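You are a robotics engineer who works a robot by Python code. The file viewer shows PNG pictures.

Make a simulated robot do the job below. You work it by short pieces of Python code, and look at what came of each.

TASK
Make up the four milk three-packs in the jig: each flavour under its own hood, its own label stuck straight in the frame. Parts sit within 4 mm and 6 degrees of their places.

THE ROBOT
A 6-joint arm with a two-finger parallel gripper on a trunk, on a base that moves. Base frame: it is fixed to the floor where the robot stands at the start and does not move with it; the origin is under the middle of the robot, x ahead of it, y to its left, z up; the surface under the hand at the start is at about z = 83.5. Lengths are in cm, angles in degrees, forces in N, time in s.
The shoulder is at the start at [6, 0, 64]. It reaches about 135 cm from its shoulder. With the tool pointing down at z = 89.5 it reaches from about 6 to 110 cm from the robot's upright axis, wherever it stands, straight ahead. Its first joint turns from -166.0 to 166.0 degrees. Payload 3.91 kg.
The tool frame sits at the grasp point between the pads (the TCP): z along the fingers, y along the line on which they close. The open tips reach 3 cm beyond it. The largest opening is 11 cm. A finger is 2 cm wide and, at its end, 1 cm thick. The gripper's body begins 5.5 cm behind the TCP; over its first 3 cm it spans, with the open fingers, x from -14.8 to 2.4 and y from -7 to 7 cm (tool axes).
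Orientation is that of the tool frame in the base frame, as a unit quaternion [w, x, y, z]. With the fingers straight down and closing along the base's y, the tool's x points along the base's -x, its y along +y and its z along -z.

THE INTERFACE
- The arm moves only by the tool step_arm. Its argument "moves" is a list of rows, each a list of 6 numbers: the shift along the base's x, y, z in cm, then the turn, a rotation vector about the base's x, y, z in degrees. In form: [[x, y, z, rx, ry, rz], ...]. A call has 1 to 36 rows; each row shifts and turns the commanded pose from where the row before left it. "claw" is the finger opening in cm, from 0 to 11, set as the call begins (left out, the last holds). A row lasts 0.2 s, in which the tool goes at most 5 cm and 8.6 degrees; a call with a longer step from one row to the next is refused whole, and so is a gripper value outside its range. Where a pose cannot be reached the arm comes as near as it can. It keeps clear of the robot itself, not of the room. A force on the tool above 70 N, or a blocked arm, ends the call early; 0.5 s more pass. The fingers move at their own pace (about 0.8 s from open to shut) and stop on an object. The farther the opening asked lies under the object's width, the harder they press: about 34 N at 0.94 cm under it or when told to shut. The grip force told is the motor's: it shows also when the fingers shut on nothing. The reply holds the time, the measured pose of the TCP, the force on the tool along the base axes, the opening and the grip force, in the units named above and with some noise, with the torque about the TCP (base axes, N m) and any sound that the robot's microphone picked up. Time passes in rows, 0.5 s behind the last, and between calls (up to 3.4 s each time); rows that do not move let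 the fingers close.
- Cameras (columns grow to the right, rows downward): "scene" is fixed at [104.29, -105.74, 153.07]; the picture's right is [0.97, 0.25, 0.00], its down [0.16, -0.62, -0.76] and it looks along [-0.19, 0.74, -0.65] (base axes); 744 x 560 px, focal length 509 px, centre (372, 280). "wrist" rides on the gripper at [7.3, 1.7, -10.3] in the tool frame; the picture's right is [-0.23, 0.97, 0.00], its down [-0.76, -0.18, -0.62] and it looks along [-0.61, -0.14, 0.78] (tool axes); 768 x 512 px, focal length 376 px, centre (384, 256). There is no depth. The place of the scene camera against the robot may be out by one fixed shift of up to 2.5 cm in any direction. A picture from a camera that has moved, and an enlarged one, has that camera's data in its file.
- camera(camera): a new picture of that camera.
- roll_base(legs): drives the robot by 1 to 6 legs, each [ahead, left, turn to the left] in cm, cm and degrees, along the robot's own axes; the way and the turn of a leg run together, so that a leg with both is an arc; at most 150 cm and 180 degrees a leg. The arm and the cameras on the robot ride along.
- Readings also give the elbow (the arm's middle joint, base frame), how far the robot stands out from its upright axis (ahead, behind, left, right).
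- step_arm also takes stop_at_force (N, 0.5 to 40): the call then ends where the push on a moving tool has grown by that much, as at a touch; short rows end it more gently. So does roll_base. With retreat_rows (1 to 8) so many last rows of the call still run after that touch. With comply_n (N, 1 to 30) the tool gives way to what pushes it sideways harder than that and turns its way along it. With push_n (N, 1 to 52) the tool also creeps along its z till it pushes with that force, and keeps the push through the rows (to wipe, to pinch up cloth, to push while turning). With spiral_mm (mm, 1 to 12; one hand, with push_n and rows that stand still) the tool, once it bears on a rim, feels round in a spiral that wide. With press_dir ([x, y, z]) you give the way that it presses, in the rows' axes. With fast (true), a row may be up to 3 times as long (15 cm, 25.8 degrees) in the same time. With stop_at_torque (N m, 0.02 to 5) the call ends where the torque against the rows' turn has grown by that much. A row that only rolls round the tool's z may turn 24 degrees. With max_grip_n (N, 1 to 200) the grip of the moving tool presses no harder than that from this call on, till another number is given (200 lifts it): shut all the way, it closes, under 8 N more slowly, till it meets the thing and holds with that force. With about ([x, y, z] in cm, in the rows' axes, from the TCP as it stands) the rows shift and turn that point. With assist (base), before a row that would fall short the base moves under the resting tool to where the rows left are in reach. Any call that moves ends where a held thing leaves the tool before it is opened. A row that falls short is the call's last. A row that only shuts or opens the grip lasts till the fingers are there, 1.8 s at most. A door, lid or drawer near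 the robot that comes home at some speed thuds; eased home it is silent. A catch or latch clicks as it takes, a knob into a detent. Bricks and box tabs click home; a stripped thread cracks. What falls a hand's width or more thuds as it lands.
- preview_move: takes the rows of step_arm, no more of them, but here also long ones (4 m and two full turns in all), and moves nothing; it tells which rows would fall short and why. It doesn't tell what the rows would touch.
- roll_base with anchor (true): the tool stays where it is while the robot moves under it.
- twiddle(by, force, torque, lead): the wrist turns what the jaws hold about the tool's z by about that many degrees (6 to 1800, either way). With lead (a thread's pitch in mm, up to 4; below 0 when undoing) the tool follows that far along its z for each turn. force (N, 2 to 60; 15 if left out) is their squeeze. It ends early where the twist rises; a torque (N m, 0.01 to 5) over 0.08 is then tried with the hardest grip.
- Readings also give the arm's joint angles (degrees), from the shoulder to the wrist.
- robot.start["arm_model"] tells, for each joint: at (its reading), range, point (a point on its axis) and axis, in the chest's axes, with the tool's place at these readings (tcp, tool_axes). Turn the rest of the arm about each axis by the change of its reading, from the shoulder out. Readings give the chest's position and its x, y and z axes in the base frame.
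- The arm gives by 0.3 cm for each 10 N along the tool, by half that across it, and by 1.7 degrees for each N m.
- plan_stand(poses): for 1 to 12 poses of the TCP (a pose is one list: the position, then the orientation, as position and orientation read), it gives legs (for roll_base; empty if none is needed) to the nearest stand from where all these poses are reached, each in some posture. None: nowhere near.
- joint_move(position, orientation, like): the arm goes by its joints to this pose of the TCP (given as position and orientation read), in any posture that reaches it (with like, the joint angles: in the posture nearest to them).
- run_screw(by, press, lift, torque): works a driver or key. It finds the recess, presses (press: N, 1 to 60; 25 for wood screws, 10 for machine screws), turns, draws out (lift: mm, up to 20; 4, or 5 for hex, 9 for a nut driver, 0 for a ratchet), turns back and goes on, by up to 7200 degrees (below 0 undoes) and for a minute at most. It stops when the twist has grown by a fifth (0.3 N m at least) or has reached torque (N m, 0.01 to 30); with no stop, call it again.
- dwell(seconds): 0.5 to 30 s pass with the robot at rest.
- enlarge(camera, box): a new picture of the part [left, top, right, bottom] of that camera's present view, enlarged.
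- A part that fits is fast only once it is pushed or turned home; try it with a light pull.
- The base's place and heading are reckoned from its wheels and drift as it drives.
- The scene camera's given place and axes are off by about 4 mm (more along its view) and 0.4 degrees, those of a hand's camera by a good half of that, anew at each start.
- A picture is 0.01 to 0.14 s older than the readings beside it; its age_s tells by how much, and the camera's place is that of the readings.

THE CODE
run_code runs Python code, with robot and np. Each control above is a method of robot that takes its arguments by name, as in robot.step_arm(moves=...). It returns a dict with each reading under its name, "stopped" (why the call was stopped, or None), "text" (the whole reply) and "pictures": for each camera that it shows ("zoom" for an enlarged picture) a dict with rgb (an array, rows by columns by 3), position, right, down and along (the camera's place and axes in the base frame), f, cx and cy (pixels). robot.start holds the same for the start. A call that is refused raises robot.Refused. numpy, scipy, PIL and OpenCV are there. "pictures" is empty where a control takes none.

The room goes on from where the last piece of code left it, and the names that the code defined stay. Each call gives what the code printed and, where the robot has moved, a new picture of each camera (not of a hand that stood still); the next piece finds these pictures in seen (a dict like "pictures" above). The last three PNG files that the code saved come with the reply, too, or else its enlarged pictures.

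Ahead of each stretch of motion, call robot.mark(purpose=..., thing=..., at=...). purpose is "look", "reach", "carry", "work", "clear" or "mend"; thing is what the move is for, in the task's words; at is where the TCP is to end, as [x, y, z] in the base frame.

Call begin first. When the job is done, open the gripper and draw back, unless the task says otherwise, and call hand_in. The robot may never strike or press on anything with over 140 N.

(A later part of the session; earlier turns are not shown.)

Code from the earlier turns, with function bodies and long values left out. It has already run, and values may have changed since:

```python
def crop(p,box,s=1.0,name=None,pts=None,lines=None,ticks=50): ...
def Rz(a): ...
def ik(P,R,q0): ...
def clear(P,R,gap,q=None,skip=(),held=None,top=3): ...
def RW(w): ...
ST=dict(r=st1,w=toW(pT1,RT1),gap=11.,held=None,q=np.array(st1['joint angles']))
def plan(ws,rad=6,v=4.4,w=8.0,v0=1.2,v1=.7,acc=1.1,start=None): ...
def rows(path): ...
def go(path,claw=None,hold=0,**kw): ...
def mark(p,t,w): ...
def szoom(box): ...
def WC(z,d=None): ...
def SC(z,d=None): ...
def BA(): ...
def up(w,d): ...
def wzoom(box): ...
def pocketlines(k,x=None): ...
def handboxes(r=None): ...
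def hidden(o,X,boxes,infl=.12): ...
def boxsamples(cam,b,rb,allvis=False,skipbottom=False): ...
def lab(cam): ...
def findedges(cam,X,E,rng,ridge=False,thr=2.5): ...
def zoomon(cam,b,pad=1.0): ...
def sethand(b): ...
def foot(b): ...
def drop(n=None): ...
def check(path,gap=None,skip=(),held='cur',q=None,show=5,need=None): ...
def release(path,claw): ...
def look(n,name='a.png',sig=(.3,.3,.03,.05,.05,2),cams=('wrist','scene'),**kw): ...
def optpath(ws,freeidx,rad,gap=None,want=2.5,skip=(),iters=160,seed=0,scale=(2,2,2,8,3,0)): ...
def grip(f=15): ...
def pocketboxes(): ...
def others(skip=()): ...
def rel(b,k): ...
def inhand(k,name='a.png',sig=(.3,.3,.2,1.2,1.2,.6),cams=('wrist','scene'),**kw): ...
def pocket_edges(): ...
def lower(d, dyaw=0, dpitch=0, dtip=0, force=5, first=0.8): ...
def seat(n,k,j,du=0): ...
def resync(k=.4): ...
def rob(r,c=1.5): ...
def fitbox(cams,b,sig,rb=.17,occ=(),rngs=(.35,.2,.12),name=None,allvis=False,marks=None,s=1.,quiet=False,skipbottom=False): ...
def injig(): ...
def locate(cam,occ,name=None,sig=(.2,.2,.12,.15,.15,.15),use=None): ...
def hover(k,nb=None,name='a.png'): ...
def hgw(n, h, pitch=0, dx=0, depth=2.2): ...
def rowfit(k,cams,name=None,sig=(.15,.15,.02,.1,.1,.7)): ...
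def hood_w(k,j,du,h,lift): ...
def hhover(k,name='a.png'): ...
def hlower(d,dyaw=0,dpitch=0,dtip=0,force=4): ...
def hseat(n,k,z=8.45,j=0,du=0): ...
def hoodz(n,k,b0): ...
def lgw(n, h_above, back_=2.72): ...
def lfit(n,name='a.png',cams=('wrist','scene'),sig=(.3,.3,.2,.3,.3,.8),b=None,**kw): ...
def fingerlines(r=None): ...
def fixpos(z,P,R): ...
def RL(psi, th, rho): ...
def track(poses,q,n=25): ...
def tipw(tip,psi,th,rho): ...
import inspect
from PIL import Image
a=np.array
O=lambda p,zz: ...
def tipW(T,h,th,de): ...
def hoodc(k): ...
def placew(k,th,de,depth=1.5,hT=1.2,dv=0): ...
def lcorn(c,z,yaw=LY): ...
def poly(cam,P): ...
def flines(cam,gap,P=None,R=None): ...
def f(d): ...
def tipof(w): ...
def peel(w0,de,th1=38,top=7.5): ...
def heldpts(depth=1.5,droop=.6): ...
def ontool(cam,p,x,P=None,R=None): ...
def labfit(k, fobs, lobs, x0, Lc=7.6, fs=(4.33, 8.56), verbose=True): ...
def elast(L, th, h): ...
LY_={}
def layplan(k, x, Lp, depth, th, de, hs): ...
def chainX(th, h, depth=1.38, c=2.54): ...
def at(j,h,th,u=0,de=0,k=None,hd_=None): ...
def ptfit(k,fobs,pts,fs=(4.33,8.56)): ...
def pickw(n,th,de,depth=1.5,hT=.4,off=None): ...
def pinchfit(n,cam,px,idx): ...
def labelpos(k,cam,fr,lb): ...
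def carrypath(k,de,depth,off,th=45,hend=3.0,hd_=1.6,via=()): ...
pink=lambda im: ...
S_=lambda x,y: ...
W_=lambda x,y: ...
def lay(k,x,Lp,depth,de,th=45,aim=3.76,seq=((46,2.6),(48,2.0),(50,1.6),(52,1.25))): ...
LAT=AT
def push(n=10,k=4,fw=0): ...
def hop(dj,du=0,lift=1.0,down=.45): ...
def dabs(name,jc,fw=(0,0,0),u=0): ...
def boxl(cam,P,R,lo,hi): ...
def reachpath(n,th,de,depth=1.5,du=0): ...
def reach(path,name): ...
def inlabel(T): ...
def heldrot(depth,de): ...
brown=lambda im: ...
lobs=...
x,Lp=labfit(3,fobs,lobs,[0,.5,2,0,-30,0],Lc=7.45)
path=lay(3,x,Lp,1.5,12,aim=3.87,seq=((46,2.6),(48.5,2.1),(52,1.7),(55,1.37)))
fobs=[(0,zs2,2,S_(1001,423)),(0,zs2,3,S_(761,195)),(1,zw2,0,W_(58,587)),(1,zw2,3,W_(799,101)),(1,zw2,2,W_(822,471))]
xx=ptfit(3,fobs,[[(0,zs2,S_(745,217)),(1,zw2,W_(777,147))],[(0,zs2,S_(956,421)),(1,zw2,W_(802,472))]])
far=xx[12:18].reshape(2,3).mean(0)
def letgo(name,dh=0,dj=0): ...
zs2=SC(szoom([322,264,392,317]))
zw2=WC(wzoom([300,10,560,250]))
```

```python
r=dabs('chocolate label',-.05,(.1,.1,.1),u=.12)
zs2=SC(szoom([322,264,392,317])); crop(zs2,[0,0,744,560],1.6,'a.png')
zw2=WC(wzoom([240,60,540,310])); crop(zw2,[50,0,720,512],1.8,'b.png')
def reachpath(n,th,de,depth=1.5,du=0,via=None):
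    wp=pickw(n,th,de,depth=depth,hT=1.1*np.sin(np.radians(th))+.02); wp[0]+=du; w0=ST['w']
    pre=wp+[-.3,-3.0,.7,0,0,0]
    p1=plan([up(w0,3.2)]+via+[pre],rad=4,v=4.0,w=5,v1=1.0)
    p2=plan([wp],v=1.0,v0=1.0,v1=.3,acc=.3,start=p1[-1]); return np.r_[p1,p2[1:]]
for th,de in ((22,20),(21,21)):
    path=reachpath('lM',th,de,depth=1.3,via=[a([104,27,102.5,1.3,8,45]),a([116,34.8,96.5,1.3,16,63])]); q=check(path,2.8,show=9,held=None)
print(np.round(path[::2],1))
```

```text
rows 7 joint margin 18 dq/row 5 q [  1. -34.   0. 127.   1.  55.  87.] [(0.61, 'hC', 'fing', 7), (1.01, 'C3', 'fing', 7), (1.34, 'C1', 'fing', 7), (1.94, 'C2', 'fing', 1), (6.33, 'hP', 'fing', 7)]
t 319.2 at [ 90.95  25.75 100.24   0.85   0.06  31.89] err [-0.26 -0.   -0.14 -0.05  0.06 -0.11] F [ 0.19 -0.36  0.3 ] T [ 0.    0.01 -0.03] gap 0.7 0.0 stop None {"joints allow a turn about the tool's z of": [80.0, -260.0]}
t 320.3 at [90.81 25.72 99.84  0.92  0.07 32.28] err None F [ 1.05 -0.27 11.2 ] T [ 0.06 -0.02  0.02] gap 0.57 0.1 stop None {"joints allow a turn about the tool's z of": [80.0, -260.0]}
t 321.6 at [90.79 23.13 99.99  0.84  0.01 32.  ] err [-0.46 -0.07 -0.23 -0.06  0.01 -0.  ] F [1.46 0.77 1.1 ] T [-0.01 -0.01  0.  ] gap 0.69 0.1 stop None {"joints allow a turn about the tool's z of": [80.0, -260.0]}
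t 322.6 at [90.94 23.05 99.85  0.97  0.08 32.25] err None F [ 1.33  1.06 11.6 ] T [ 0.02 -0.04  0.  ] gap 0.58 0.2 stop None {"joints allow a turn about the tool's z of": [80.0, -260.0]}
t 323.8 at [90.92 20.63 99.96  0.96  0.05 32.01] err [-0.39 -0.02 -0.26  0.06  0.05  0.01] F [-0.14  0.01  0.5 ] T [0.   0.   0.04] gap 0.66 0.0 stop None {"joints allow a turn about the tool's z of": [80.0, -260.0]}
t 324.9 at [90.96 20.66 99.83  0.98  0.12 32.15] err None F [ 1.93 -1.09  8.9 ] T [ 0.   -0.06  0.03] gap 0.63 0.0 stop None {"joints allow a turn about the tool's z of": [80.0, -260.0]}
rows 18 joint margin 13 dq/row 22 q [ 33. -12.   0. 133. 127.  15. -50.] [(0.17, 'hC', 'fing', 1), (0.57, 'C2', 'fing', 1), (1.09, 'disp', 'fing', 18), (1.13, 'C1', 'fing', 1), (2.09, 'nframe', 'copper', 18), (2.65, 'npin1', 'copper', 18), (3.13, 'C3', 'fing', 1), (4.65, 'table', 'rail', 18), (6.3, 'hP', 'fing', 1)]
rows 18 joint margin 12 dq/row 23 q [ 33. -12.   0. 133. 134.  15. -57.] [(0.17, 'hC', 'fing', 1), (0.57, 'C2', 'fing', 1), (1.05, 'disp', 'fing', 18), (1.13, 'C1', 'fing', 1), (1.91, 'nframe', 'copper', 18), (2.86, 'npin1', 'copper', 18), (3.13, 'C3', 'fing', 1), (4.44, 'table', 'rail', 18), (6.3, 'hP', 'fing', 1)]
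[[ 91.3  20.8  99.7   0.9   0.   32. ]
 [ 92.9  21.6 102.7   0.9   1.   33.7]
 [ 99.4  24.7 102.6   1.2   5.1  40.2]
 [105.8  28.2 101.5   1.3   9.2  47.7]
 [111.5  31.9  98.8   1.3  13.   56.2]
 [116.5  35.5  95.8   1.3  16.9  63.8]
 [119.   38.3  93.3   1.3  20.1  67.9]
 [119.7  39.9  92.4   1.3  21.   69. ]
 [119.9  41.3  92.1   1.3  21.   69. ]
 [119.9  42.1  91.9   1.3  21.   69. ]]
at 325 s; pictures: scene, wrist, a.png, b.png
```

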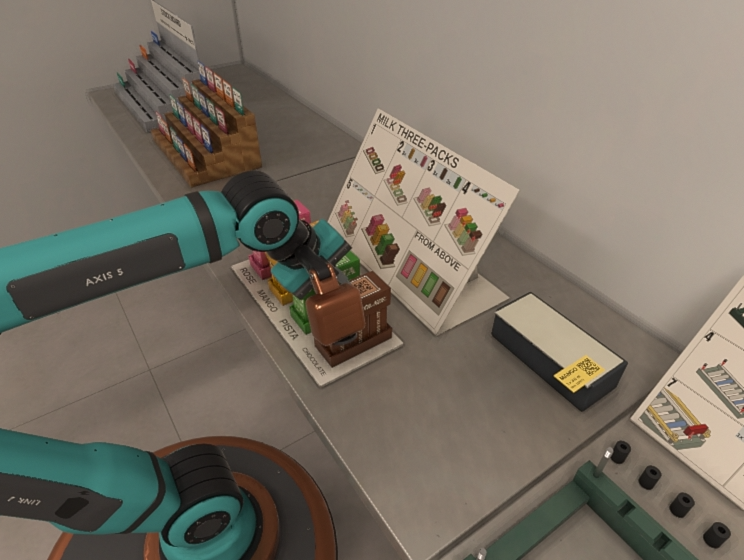

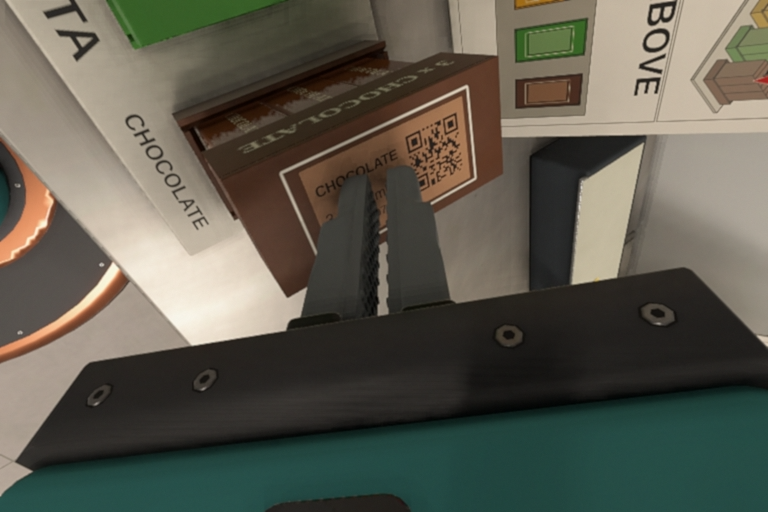

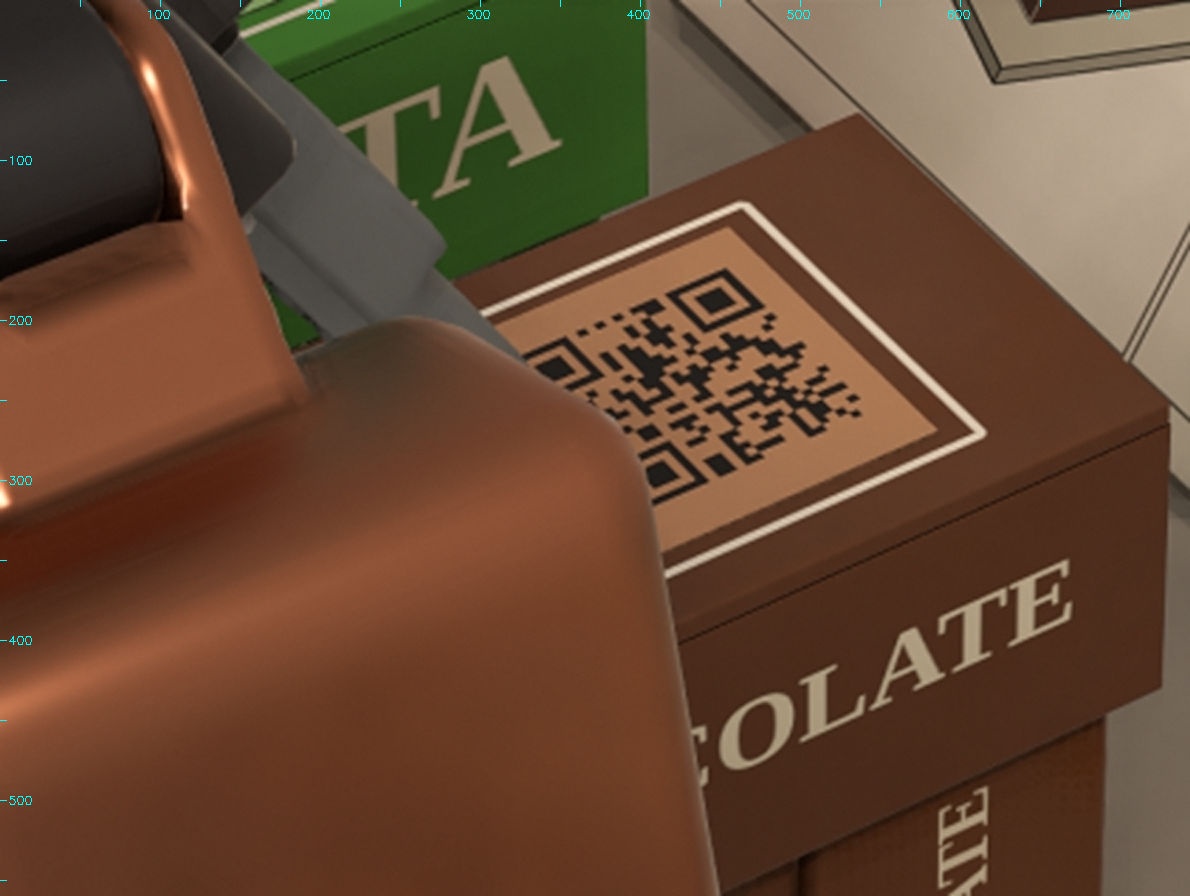

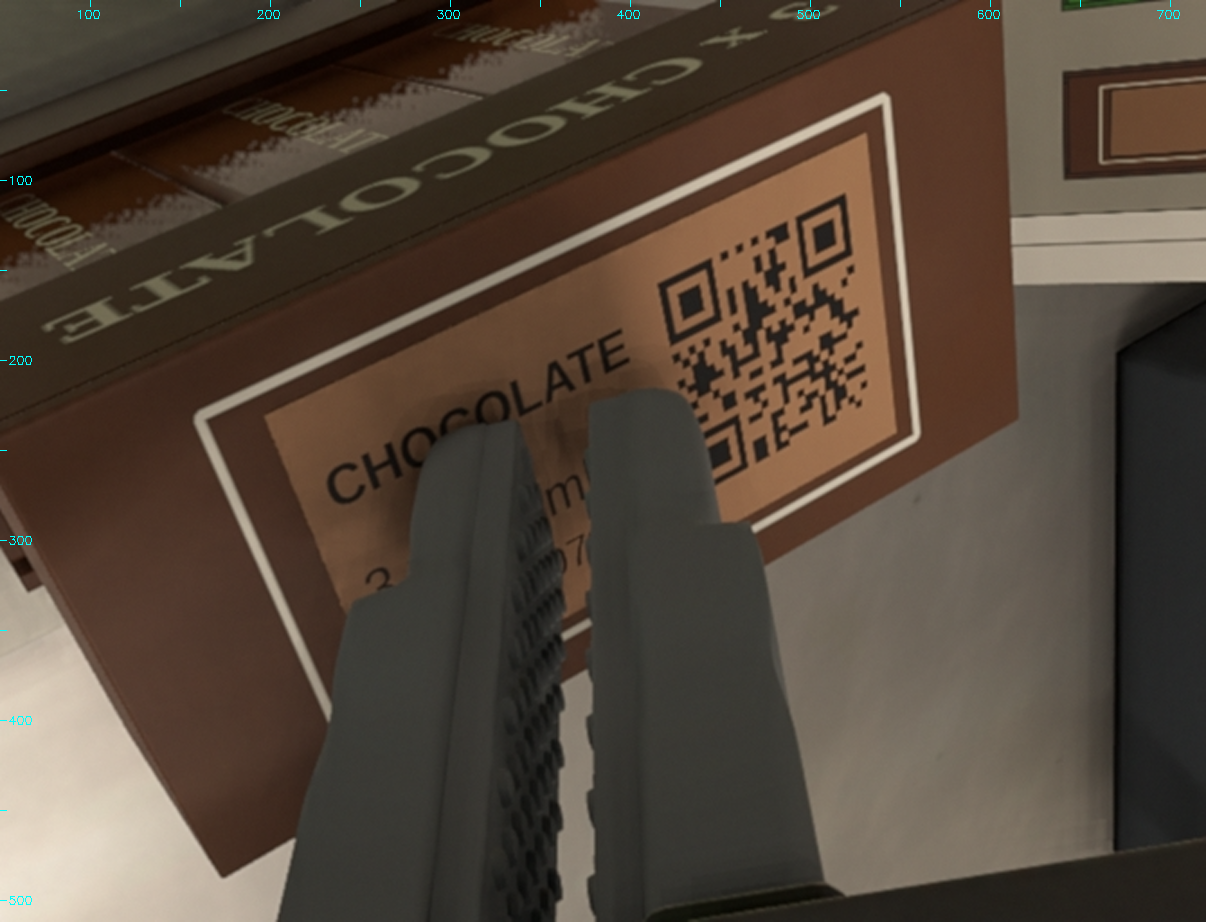

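```python
path=reachpath('lM',22,20,depth=1.3,via=[a([104,27,102.5,1.3,8,45]),a([116,34.8,96.5,1.3,16,63])]); q=check(path,2.8,show=6,held=None)
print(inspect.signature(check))
pp=plan(peel(path[-1],20,38,6.0),rad=1,v=1.1,w=5,v0=.4,v1=1.1,acc=.25,start=path[-1])
qq=q
for w in pp:
    qq,ok=ik(w[:3],RW(w),qq); print(np.round(w,1),np.round(qq),clear(w[:3],RW(w),.04,qq,('disp',),None,2))
sv=dict(LY_); LY_.update(k=1,off=a([.45,.2,0]))
ws=[pp[-1],up(pp[-1],3.5),a([96,27,106.5,1.4,20,45]),at(-.6,6,48,0,20,1,1.3),at(-1.6,3,48,0,20,1,1.3),at(-1.9,1.45,56,0,20,1,1.3)]
for A_,B_ in zip(ws[:-1],ws[1:]):
    for t in np.linspace(0,1,25)[1:]:
        w=A_+(B_-A_)*t; qq,ok=ik(w[:3],RW(w),qq)
    print(np.round(qq),ok,clear(w[:3],RW(w),.04,qq,(),None,3))
LY_.update(sv)
```

```text
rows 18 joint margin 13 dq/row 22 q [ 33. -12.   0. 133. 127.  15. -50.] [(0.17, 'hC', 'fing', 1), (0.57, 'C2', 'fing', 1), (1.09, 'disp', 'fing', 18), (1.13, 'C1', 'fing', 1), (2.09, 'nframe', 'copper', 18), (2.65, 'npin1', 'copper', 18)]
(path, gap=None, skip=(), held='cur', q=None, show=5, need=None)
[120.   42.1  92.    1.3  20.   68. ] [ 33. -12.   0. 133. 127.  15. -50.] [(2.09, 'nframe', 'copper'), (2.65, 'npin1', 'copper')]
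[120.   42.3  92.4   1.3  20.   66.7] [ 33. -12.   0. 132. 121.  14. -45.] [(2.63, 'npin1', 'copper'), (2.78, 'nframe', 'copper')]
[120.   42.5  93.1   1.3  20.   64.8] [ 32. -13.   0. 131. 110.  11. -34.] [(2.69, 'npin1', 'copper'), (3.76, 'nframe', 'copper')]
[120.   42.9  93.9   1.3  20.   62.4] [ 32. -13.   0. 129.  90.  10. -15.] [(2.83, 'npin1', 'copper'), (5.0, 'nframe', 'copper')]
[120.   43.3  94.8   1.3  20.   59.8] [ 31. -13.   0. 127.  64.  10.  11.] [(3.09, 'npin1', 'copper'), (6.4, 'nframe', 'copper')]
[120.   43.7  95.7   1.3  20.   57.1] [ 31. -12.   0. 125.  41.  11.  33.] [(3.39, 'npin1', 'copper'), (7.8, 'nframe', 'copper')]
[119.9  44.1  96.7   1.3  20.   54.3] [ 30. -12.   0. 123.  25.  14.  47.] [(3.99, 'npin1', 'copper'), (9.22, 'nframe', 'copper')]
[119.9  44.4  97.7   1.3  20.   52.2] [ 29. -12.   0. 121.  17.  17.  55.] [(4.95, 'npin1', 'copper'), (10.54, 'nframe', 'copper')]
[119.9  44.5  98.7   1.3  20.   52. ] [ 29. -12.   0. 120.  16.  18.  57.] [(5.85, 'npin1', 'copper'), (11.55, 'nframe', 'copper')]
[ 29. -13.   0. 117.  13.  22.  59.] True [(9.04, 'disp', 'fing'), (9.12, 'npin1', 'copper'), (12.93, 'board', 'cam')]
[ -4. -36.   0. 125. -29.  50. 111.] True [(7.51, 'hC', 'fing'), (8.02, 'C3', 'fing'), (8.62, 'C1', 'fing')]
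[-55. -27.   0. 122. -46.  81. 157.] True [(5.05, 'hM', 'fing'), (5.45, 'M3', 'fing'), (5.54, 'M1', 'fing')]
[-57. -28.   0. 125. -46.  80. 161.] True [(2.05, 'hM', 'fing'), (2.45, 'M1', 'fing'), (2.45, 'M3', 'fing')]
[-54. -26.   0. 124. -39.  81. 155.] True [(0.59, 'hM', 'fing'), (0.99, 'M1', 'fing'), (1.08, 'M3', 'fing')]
at 325 s; pictures: none, as the robot has not moved
```

```python
r=reach(path,'mango label'); print(ST['q'])
zs=SC(szoom([322,264,392,317])); crop(zs,[0,0,744,560],1.6,'a.png')
zw=WC(wzoom([280,45,520,290])); crop(zw,[0,0,768,512],1.6,'b.png')
z3=SC(szoom([490,320,670,500])); crop(z3,[0,0,744,560],1.3,'c.png')
```

```text
t 330.0 at [119.68  42.21  91.84   1.23  19.9   67.95] err [-0.32  0.1  -0.15 -0.07 -0.1  -0.05] F [ 0.1   0.49 -0.7 ] T [0.   0.   0.01] gap 2.8 0.0 stop None {"joints allow a turn about the tool's z of": [220.0, -120.0]}
[ 32.6 -12.7   0.  133.  127.2  14.9 -50.5]
at 330 s; pictures: scene, wrist, a.png, b.png, c.png
```

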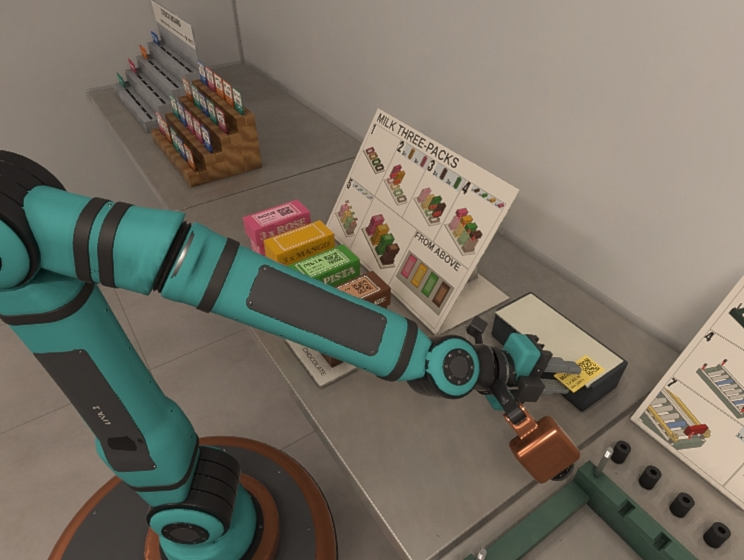

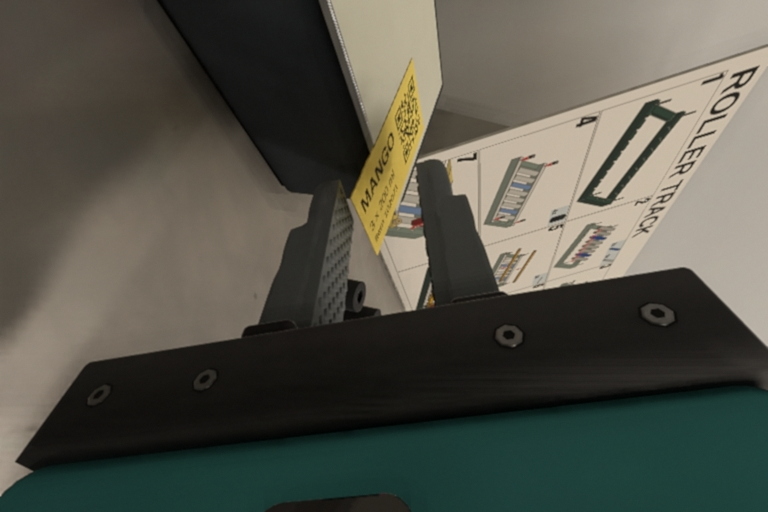

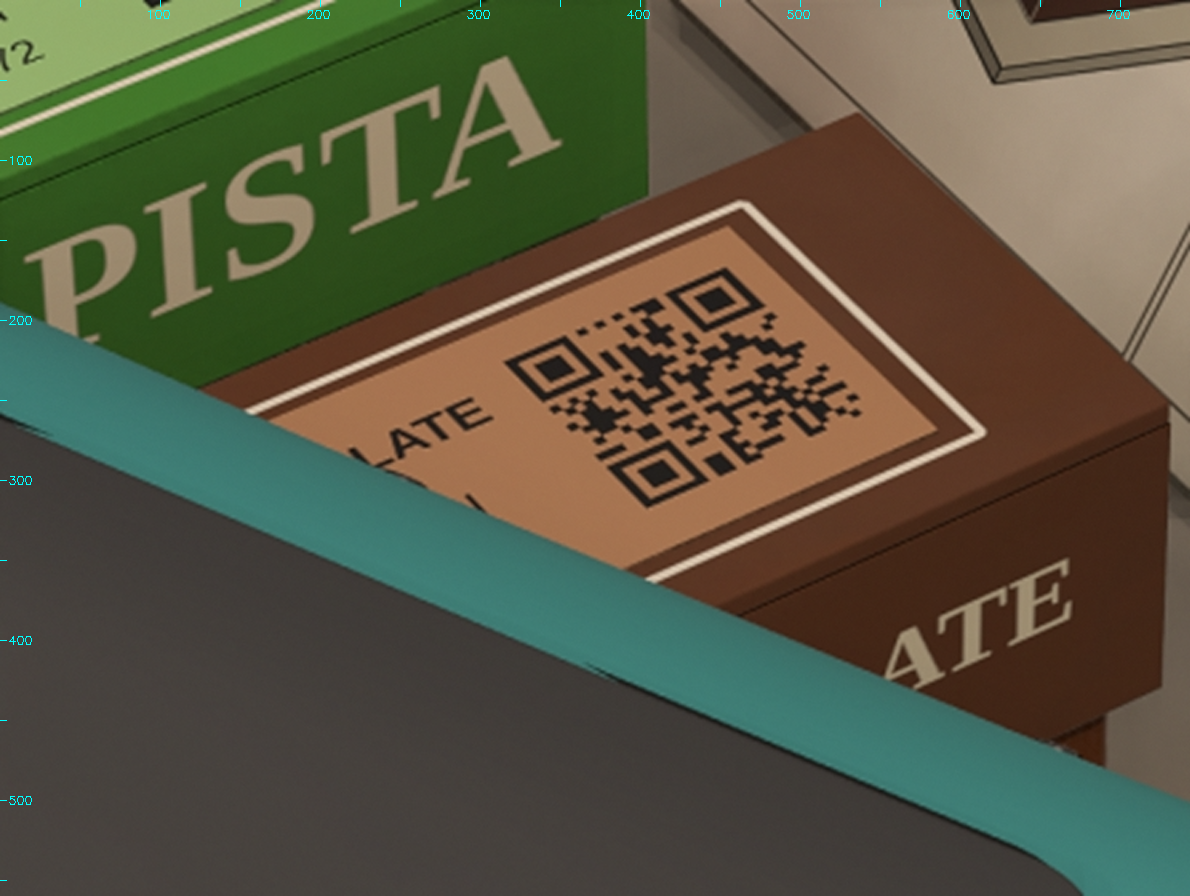

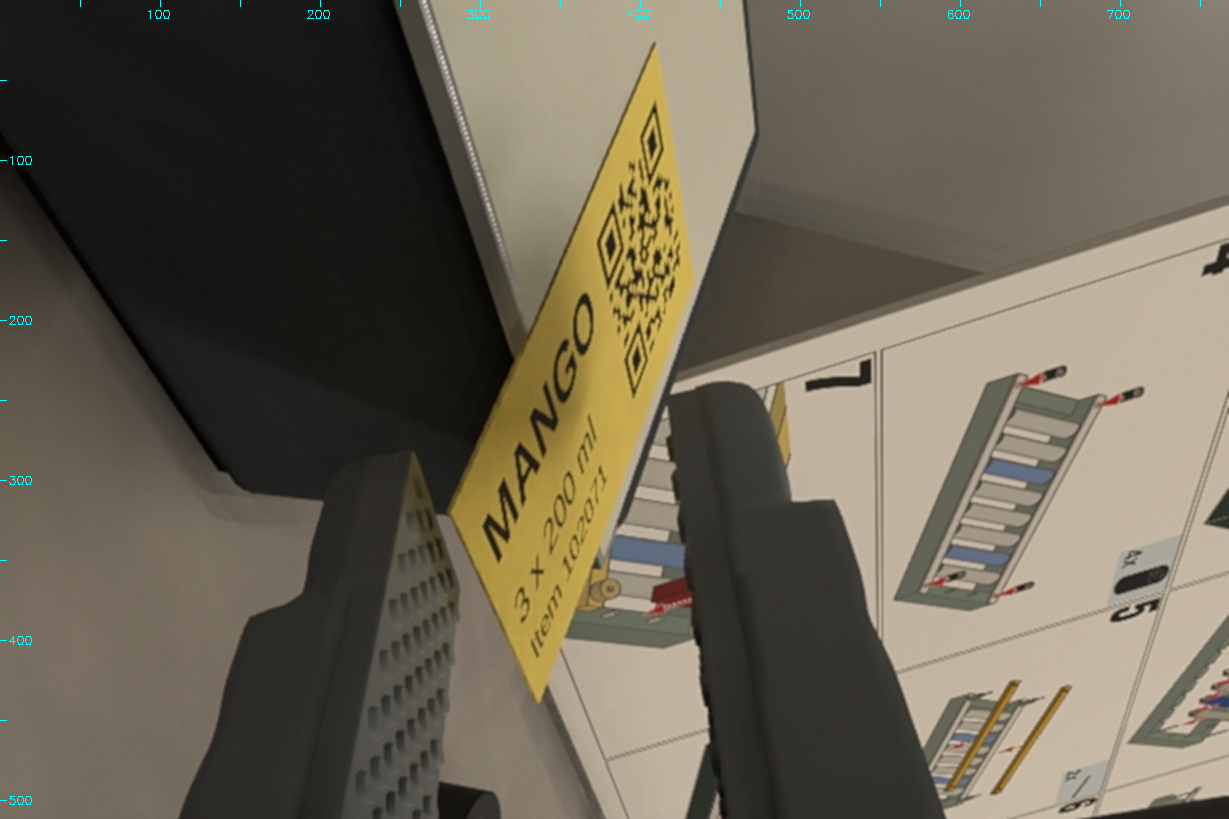

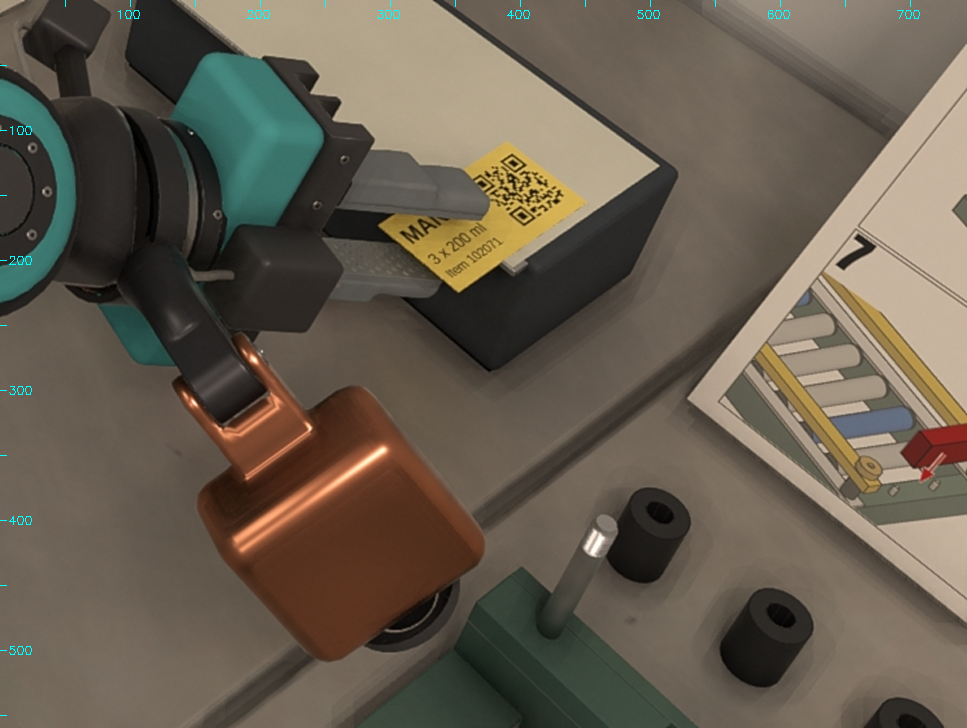

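```python
T=pinchfit('lM',zw,a([[448,514],[539,704],[693,277],[655,41]])/1.6,[0,1,2,3]); inlabel(T)
nl,nr=T[0],T[1]; al=(a([0,0,3])-(nl+nr)/2)@((T[2]-T[1])/np.linalg.norm(T[2]-T[1])); assert 1.3<al<1.9
mark('reach','mango label',ST['w'])
r=grip(20); ST['gap']=.04
zw=WC(wzoom([280,45,520,290])); crop(zw,[0,0,768,512],1.4,'b.png')
dM=al-.36; ST['held']=heldrot(dM,20)
p1,p2=carrypath(1,20,dM,[.45,.2,0],th=48,hend=3.2,hd_=1.1,via=[a([96,27,106.8,1.3,20,45])])
p1=plan(peel(ST['w'],20,38,6.0),rad=1,v=.7,w=3.2,v0=.4,v1=.7,acc=.2)
path=np.r_[p1,p2[1:]]
q=check(path[:-5],.04,show=8); q=check(path,.04,held=None); print(len(p1),len(p2)); print(np.round(path[::2],1))
print(robot.preview_move(moves=rows(p1)[:12]+rows(p2[::2]))['text'])
```

```text
[ 0.16  0.09  0.24  0.27 -0.03 -0.07] [ 0.8  0.  -0.1  0.3 -0.3  0.1 -0.7 -0.4  0.9 -0.1 -0.2]
[[ 1.11 -0.8   0.96]
 [-2.47 -0.8   2.25]
 [-0.07  2.09  8.88]
 [ 3.51  2.09  7.58]] tip [120.64  44.85  90.78]
tip from the near edge centre: across -0.16509702110618868 along 1.732702770094648 above 0.15536243284680265
t 331.2 at [119.64  42.22  92.03   2.53  20.97  68.2 ] err [-0.35  0.1   0.04  1.23  0.97  0.2 ] F [0.03 1.91 4.6 ] T [ 0.16 -0.16  0.09] gap 0.03 33.6 stop None {'mean force': [0.38, 0.52, 1.18], "joints allow a turn about the tool's z of": [220.0, -120.0]}
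rows 31 joint margin 14 dq/row 18 q [-55. -27.   0. 123. -46.  80. 158.] [(-2.1, 'disp', 'held', 1), (-0.01, 'hM', 'held', 31), (0.39, 'M2', 'held', 31), (1.87, 'M3', 'held', 31), (2.44, 'nframe', 'copper', 1), (2.56, 'hP', 'held', 28), (2.63, 'npin1', 'copper', 1), (3.09, 'P2', 'held', 27)]
rows 36 joint margin 12 dq/row 18 q [-57. -27.   0. 125. -46.  80. 160.] [(0.7, 'disp', 'fing', 1), (2.25, 'hM', 'fing', 36), (2.44, 'nframe', 'copper', 1), (2.63, 'npin1', 'copper', 1), (2.65, 'M1', 'fing', 36)]
12 26
[[120.   42.1  92.    1.3  20.   68. ]
 [120.   42.5  93.    1.3  20.   64.9]
 [120.   43.1  94.2   1.3  20.   61.4]
 [120.   43.6  95.5   1.3  20.   57.9]
 [119.9  44.1  96.7   1.3  20.   54.2]
 [119.9  44.4  98.    1.3  20.   52. ]
 [119.9  44.5 100.2   1.3  20.   52. ]
 [116.1  41.7 102.9   1.3  20.   50.9]
 [110.3  37.5 104.    1.3  20.   49.2]
 [104.6  33.3 105.1   1.3  20.   47.5]
 [ 98.8  29.  106.3   1.3  20.   45.8]
 [ 92.3  26.  106.7   1.3  20.   44.5]
 [ 85.3  24.2 106.6   1.2  20.   43.5]
 [ 78.3  22.3 106.5   1.1  20.   42.5]
 [ 73.3  21.3 105.5   1.1  20.   42. ]
 [ 71.1  21.3 104.1   1.1  20.   42. ]
 [ 71.1  21.  103.2   1.1  20.   42. ]
 [ 71.1  20.3 102.4   1.1  20.   42. ]
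 [ 71.2  19.9 101.8   1.1  20.   42. ]]
every row is in reach
at 331 s; pictures: scene, wrist, b.png
```

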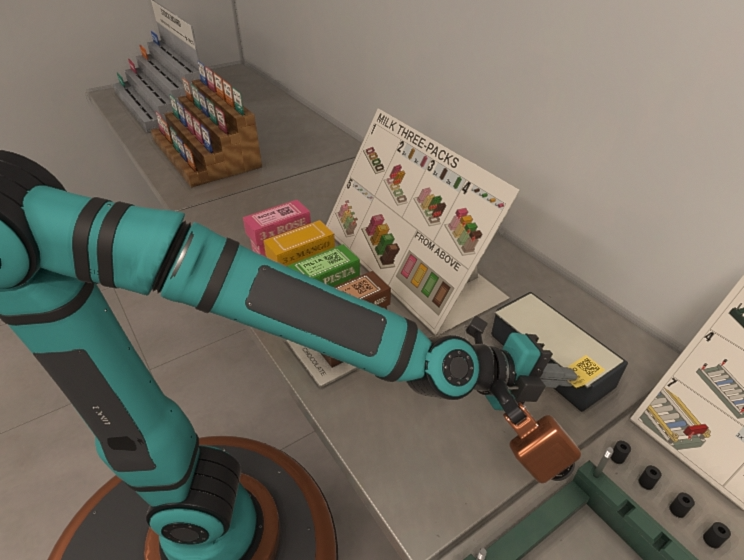

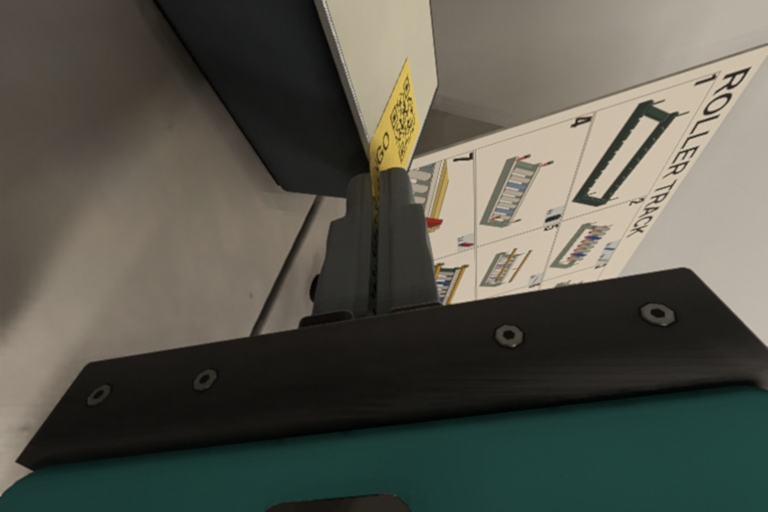

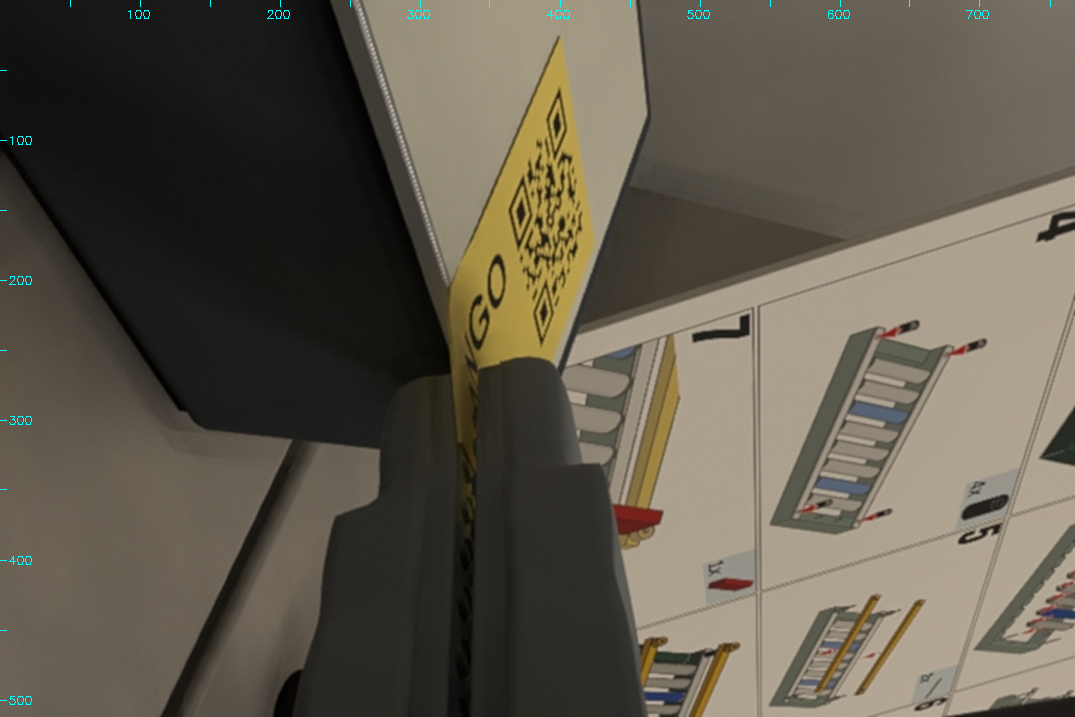

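```python
_,p2=carrypath(1,20,dM,[.35,.2,0],th=48,hend=3.2,hd_=1.1,via=[a([96,27,106.8,1.3,20,45])])
assert np.allclose(p2[0],p1[-1])
mark('work','mango label',p1[-1]); r=go(p1)
wpk=np.asarray(robot.camera(camera='wrist')['pictures']['wrist']['rgb']); Image.fromarray(wpk).save('c.png')
yel=lambda im:((im[...,0].astype(int)-im[...,2]>60)&(im[...,1].astype(int)-im[...,2]>45)).sum()
n1=yel(wpk[45:180,345:400]); n2=yel(wpk[:330,200:340]); print('yellow by the fingers',n1,'on the liner',n2)
if not r['stopped'] and n1>30 and n2<300:
    mark('carry','mango label',p2[-1]); r=go(p2)
    zs2=SC(szoom([268,212,334,262])); crop(zs2,[0,0,744,560],1.6,'a.png')
    zw2=WC(wzoom([240,25,500,275])); crop(zw2,[100,0,680,512],2.0,'b.png')
```

```text
t 333.8 at [119.63  44.61  98.38   1.52  20.16  52.09] err [-0.31  0.1  -0.29  0.22  0.16  0.09] F [-0.21  0.08 -0.7 ] T [ 0.01 -0.04  0.02] gap 0.02 34.3 stop None {"joints allow a turn about the tool's z of": [110.0, -230.0]}
yellow by the fingers 584 on the liner 0
t 339.2 at [ 70.66  19.93 101.54   1.2   20.1   42.15] err [-0.39  0.01 -0.25  0.1   0.1   0.15] F [-0.2  -1.12  0.6 ] T [ 0.03 -0.    0.02] gap 0.02 33.5 stop None {"joints allow a turn about the tool's z of": [10.0, -330.0]}
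at 339 s; pictures: scene, wrist, c.png, a.png, b.png
```

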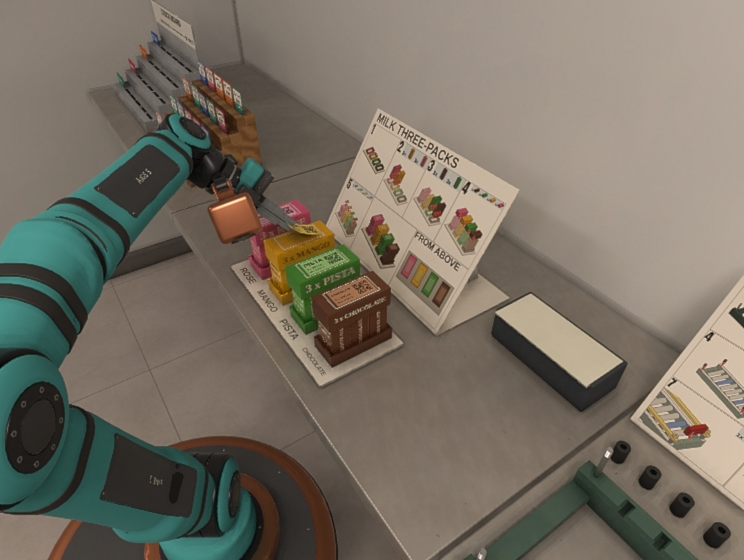

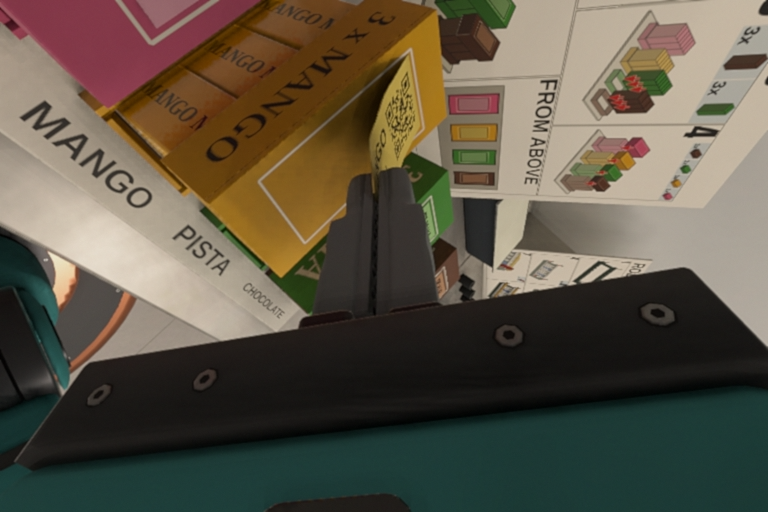

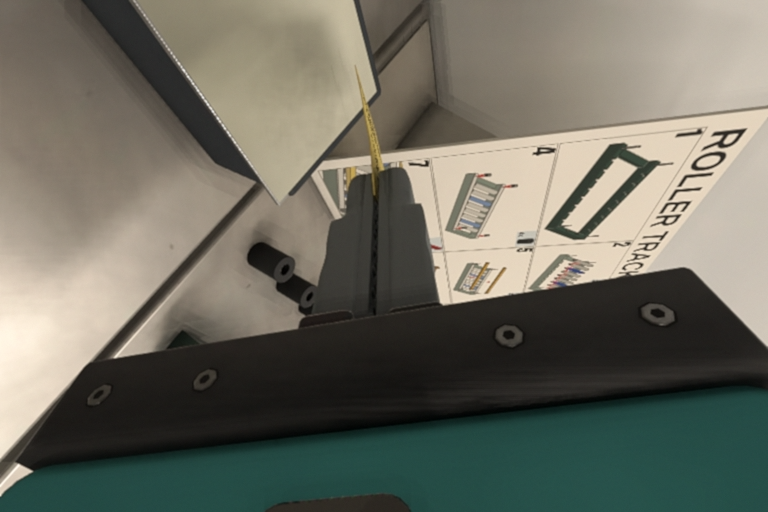

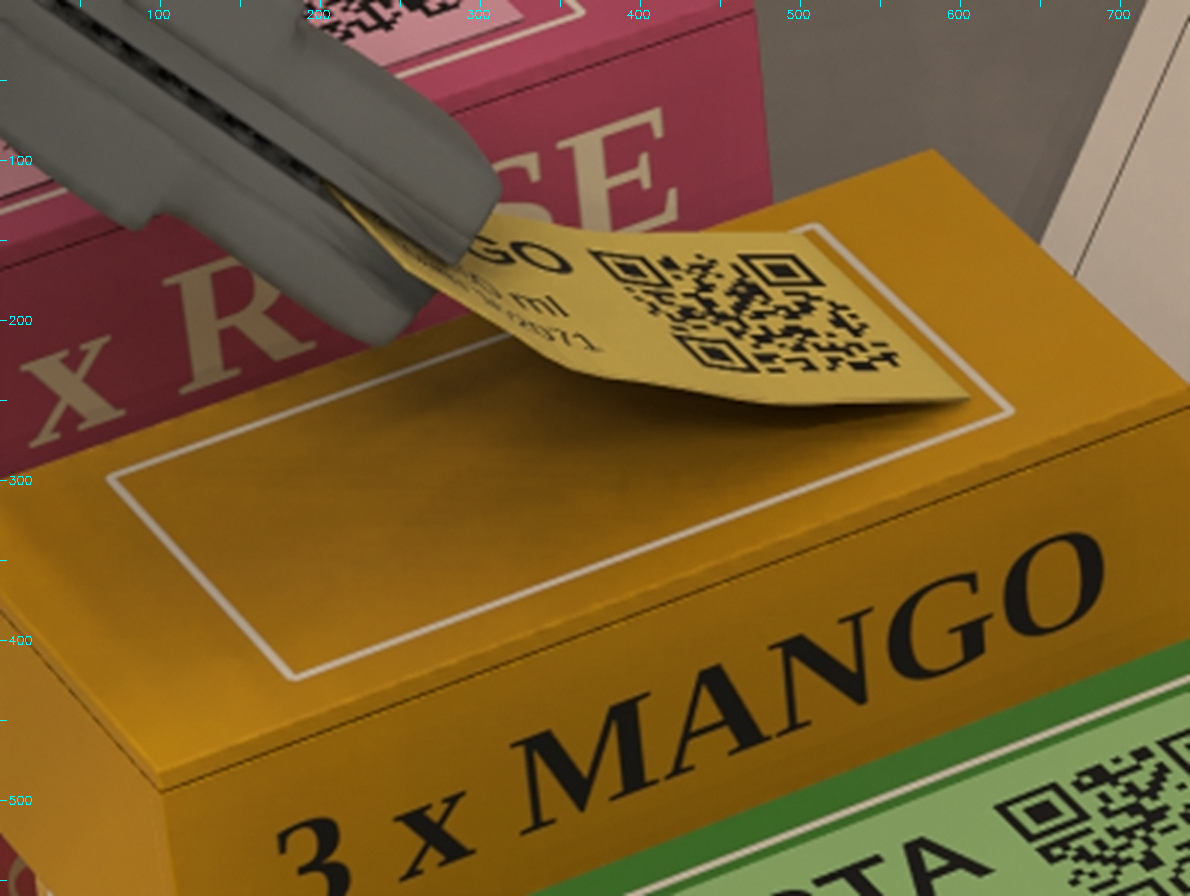

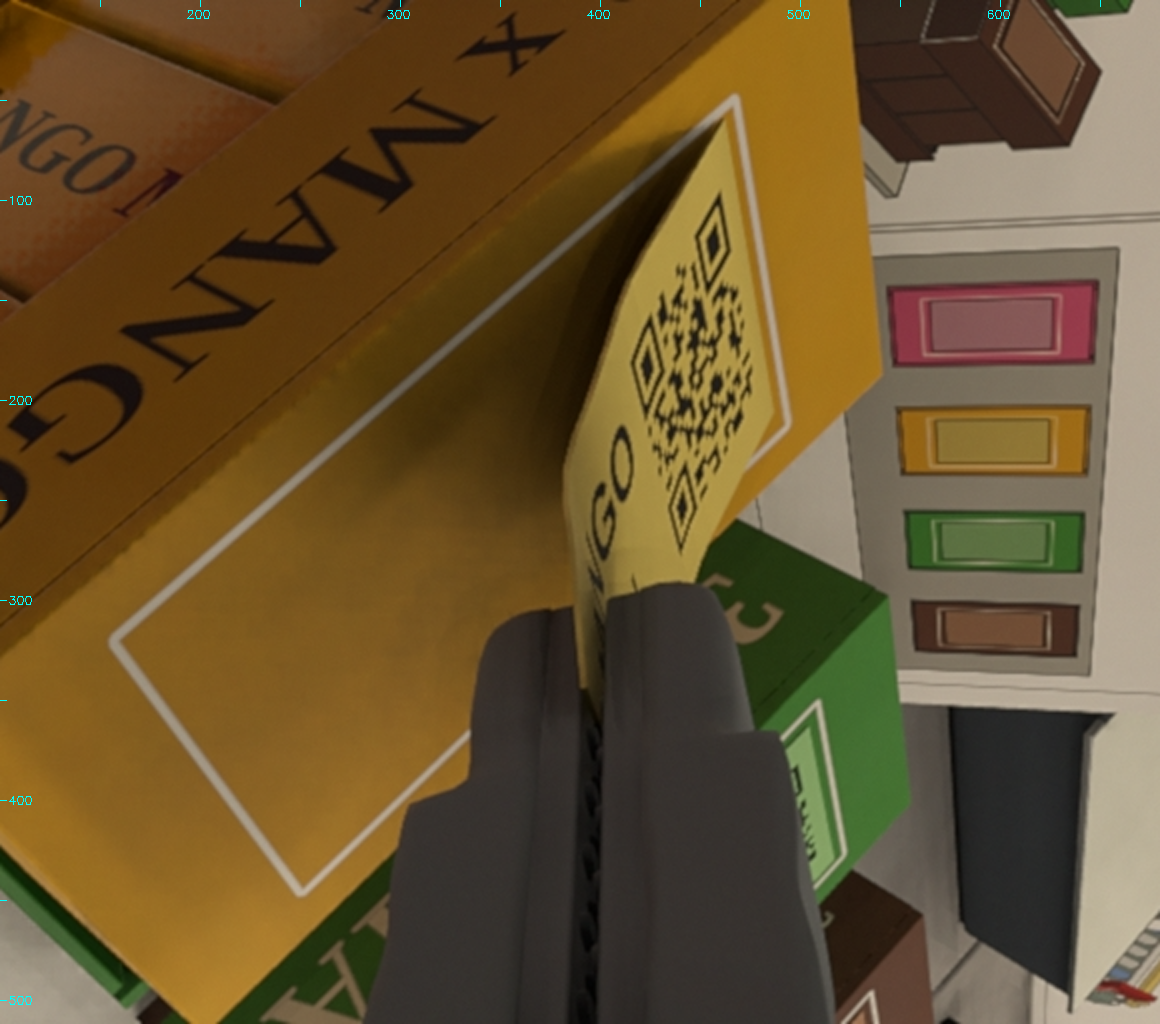

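```python
fobs=[(0,zs2,0,S_(110,478)),(0,zs2,1,S_(293,678)),(0,zs2,2,S_(1011,410)),(0,zs2,3,S_(815,227)),(1,zw2,0,W_(114,642)),(1,zw2,1,W_(301,892)),(1,zw2,3,W_(735,98)),(1,zw2,2,W_(787,424))]
lobs=[(0,zs2,1,S_(405,270)),(0,zs2,2,S_(970,397)),(0,zs2,3,S_(800,234)),(1,zw2,3,W_(725,121)),(1,zw2,2,W_(773,412)),(1,zw2,0,W_(582,687))]
x,Lp=labfit(1,fobs,lobs,[0,.5,2,0,-30,0],Lc=7.44)
print('cmd tip',(tipof(ST['w'])-hoodc(1))@Rz(1.09),dM)
path=lay(1,x,Lp,dM,20,th=48,aim=3.84,seq=((48.5,2.8),(50.5,2.25),(53,1.8),(56,1.48))); check(path,.04,held=None); print(np.round(path,2)); print(chainX(56,1.48,dM),chainX(55,1.37,1.5))
```

```text
label centre/yaw,pitch,roll [ -0.19   0.89   2.04  -0.5  -32.35  -0.12] sd [0.02 0.01 0.01 0.22 0.19 0.36]
scene shift [-0.16  0.04 -0.12  0.08 -0.31  0.07] wrist shift [ 0.25 -0.07  0.04  0.06  0.37  0.24]
corners NL,NR,FR,FL
 [[-2.12 -2.24  4.02]
 [ 1.69 -2.27  4.03]
 [ 1.74  4.02  0.05]
 [-2.07  4.05  0.04]]
[-0.4  0.2 -0.1  0.   0.2  0.7 -0.1 -0.5 -0.1 -0.6  0.6  0.5  0.  -0.2  0.1  0.2  0.2 -0.1  0.1 -0.1  0.1 -0.2 -0.1 -0.1 -0.3  0.3 -0.1  0.  -0.5
  0.1 -0.4  0.2 -0.8  0.2  0.8 -0.2  0.1  0.2  0.9  0.6 -0.1]
cmd tip [ 0.35 -1.3   3.2 ] 1.372702770094648
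off [0.56 0.04 0.19] tip [-0.21 -1.34  3.01] model error -0.0033129438326904292
rows 6 joint margin 12 dq/row 2 q [-54. -26.   0. 124. -39.  81. 154.] [(0.81, 'hM', 'fing', 6), (1.21, 'M1', 'fing', 6), (1.33, 'M3', 'fing', 6), (3.57, 'M2', 'fing', 6), (5.39, 'hP', 'fing', 6)]
[[ 71.05  19.93 101.79   1.1   20.    42.  ]
 [ 71.22  19.73 101.64   1.46  20.    41.58]
 [ 71.28  19.62 101.32   1.6   20.    40.33]
 [ 71.28  19.61 100.97   1.6   20.    38.5 ]
 [ 71.28  19.65 100.73   1.6   20.    36.69]
 [ 71.28  19.69 100.6    1.6   20.    35.19]
 [ 71.28  19.73 100.51   1.6   20.    34.  ]]
(np.float64(5.680551150305237), np.float64(0.5122667380690424)) (np.float64(5.623121828698212), np.float64(0.5180818739394486))
at 339 s; pictures: none, as the robot has not moved
```

```python
mark('carry','mango label',path[-1]); r=go(path)
zs2=SC(szoom([268,212,334,262])); crop(zs2,[0,0,744,560],1.6,'a.png')
zw2=WC(wzoom([280,25,540,275])); crop(zw2,[100,0,680,512],2.0,'b.png')
```

```text
t 340.8 at [ 70.95  19.94 100.24   1.75  20.2   33.8 ] err [-0.33  0.21 -0.27  0.15  0.2  -0.2 ] F [0.65 0.18 0.5 ] T [-0.   -0.06 -0.02] gap 0.02 33.9 stop None {"joints allow a turn about the tool's z of": [10.0, -320.0]}
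at 341 s; pictures: scene, wrist, a.png, b.png
```

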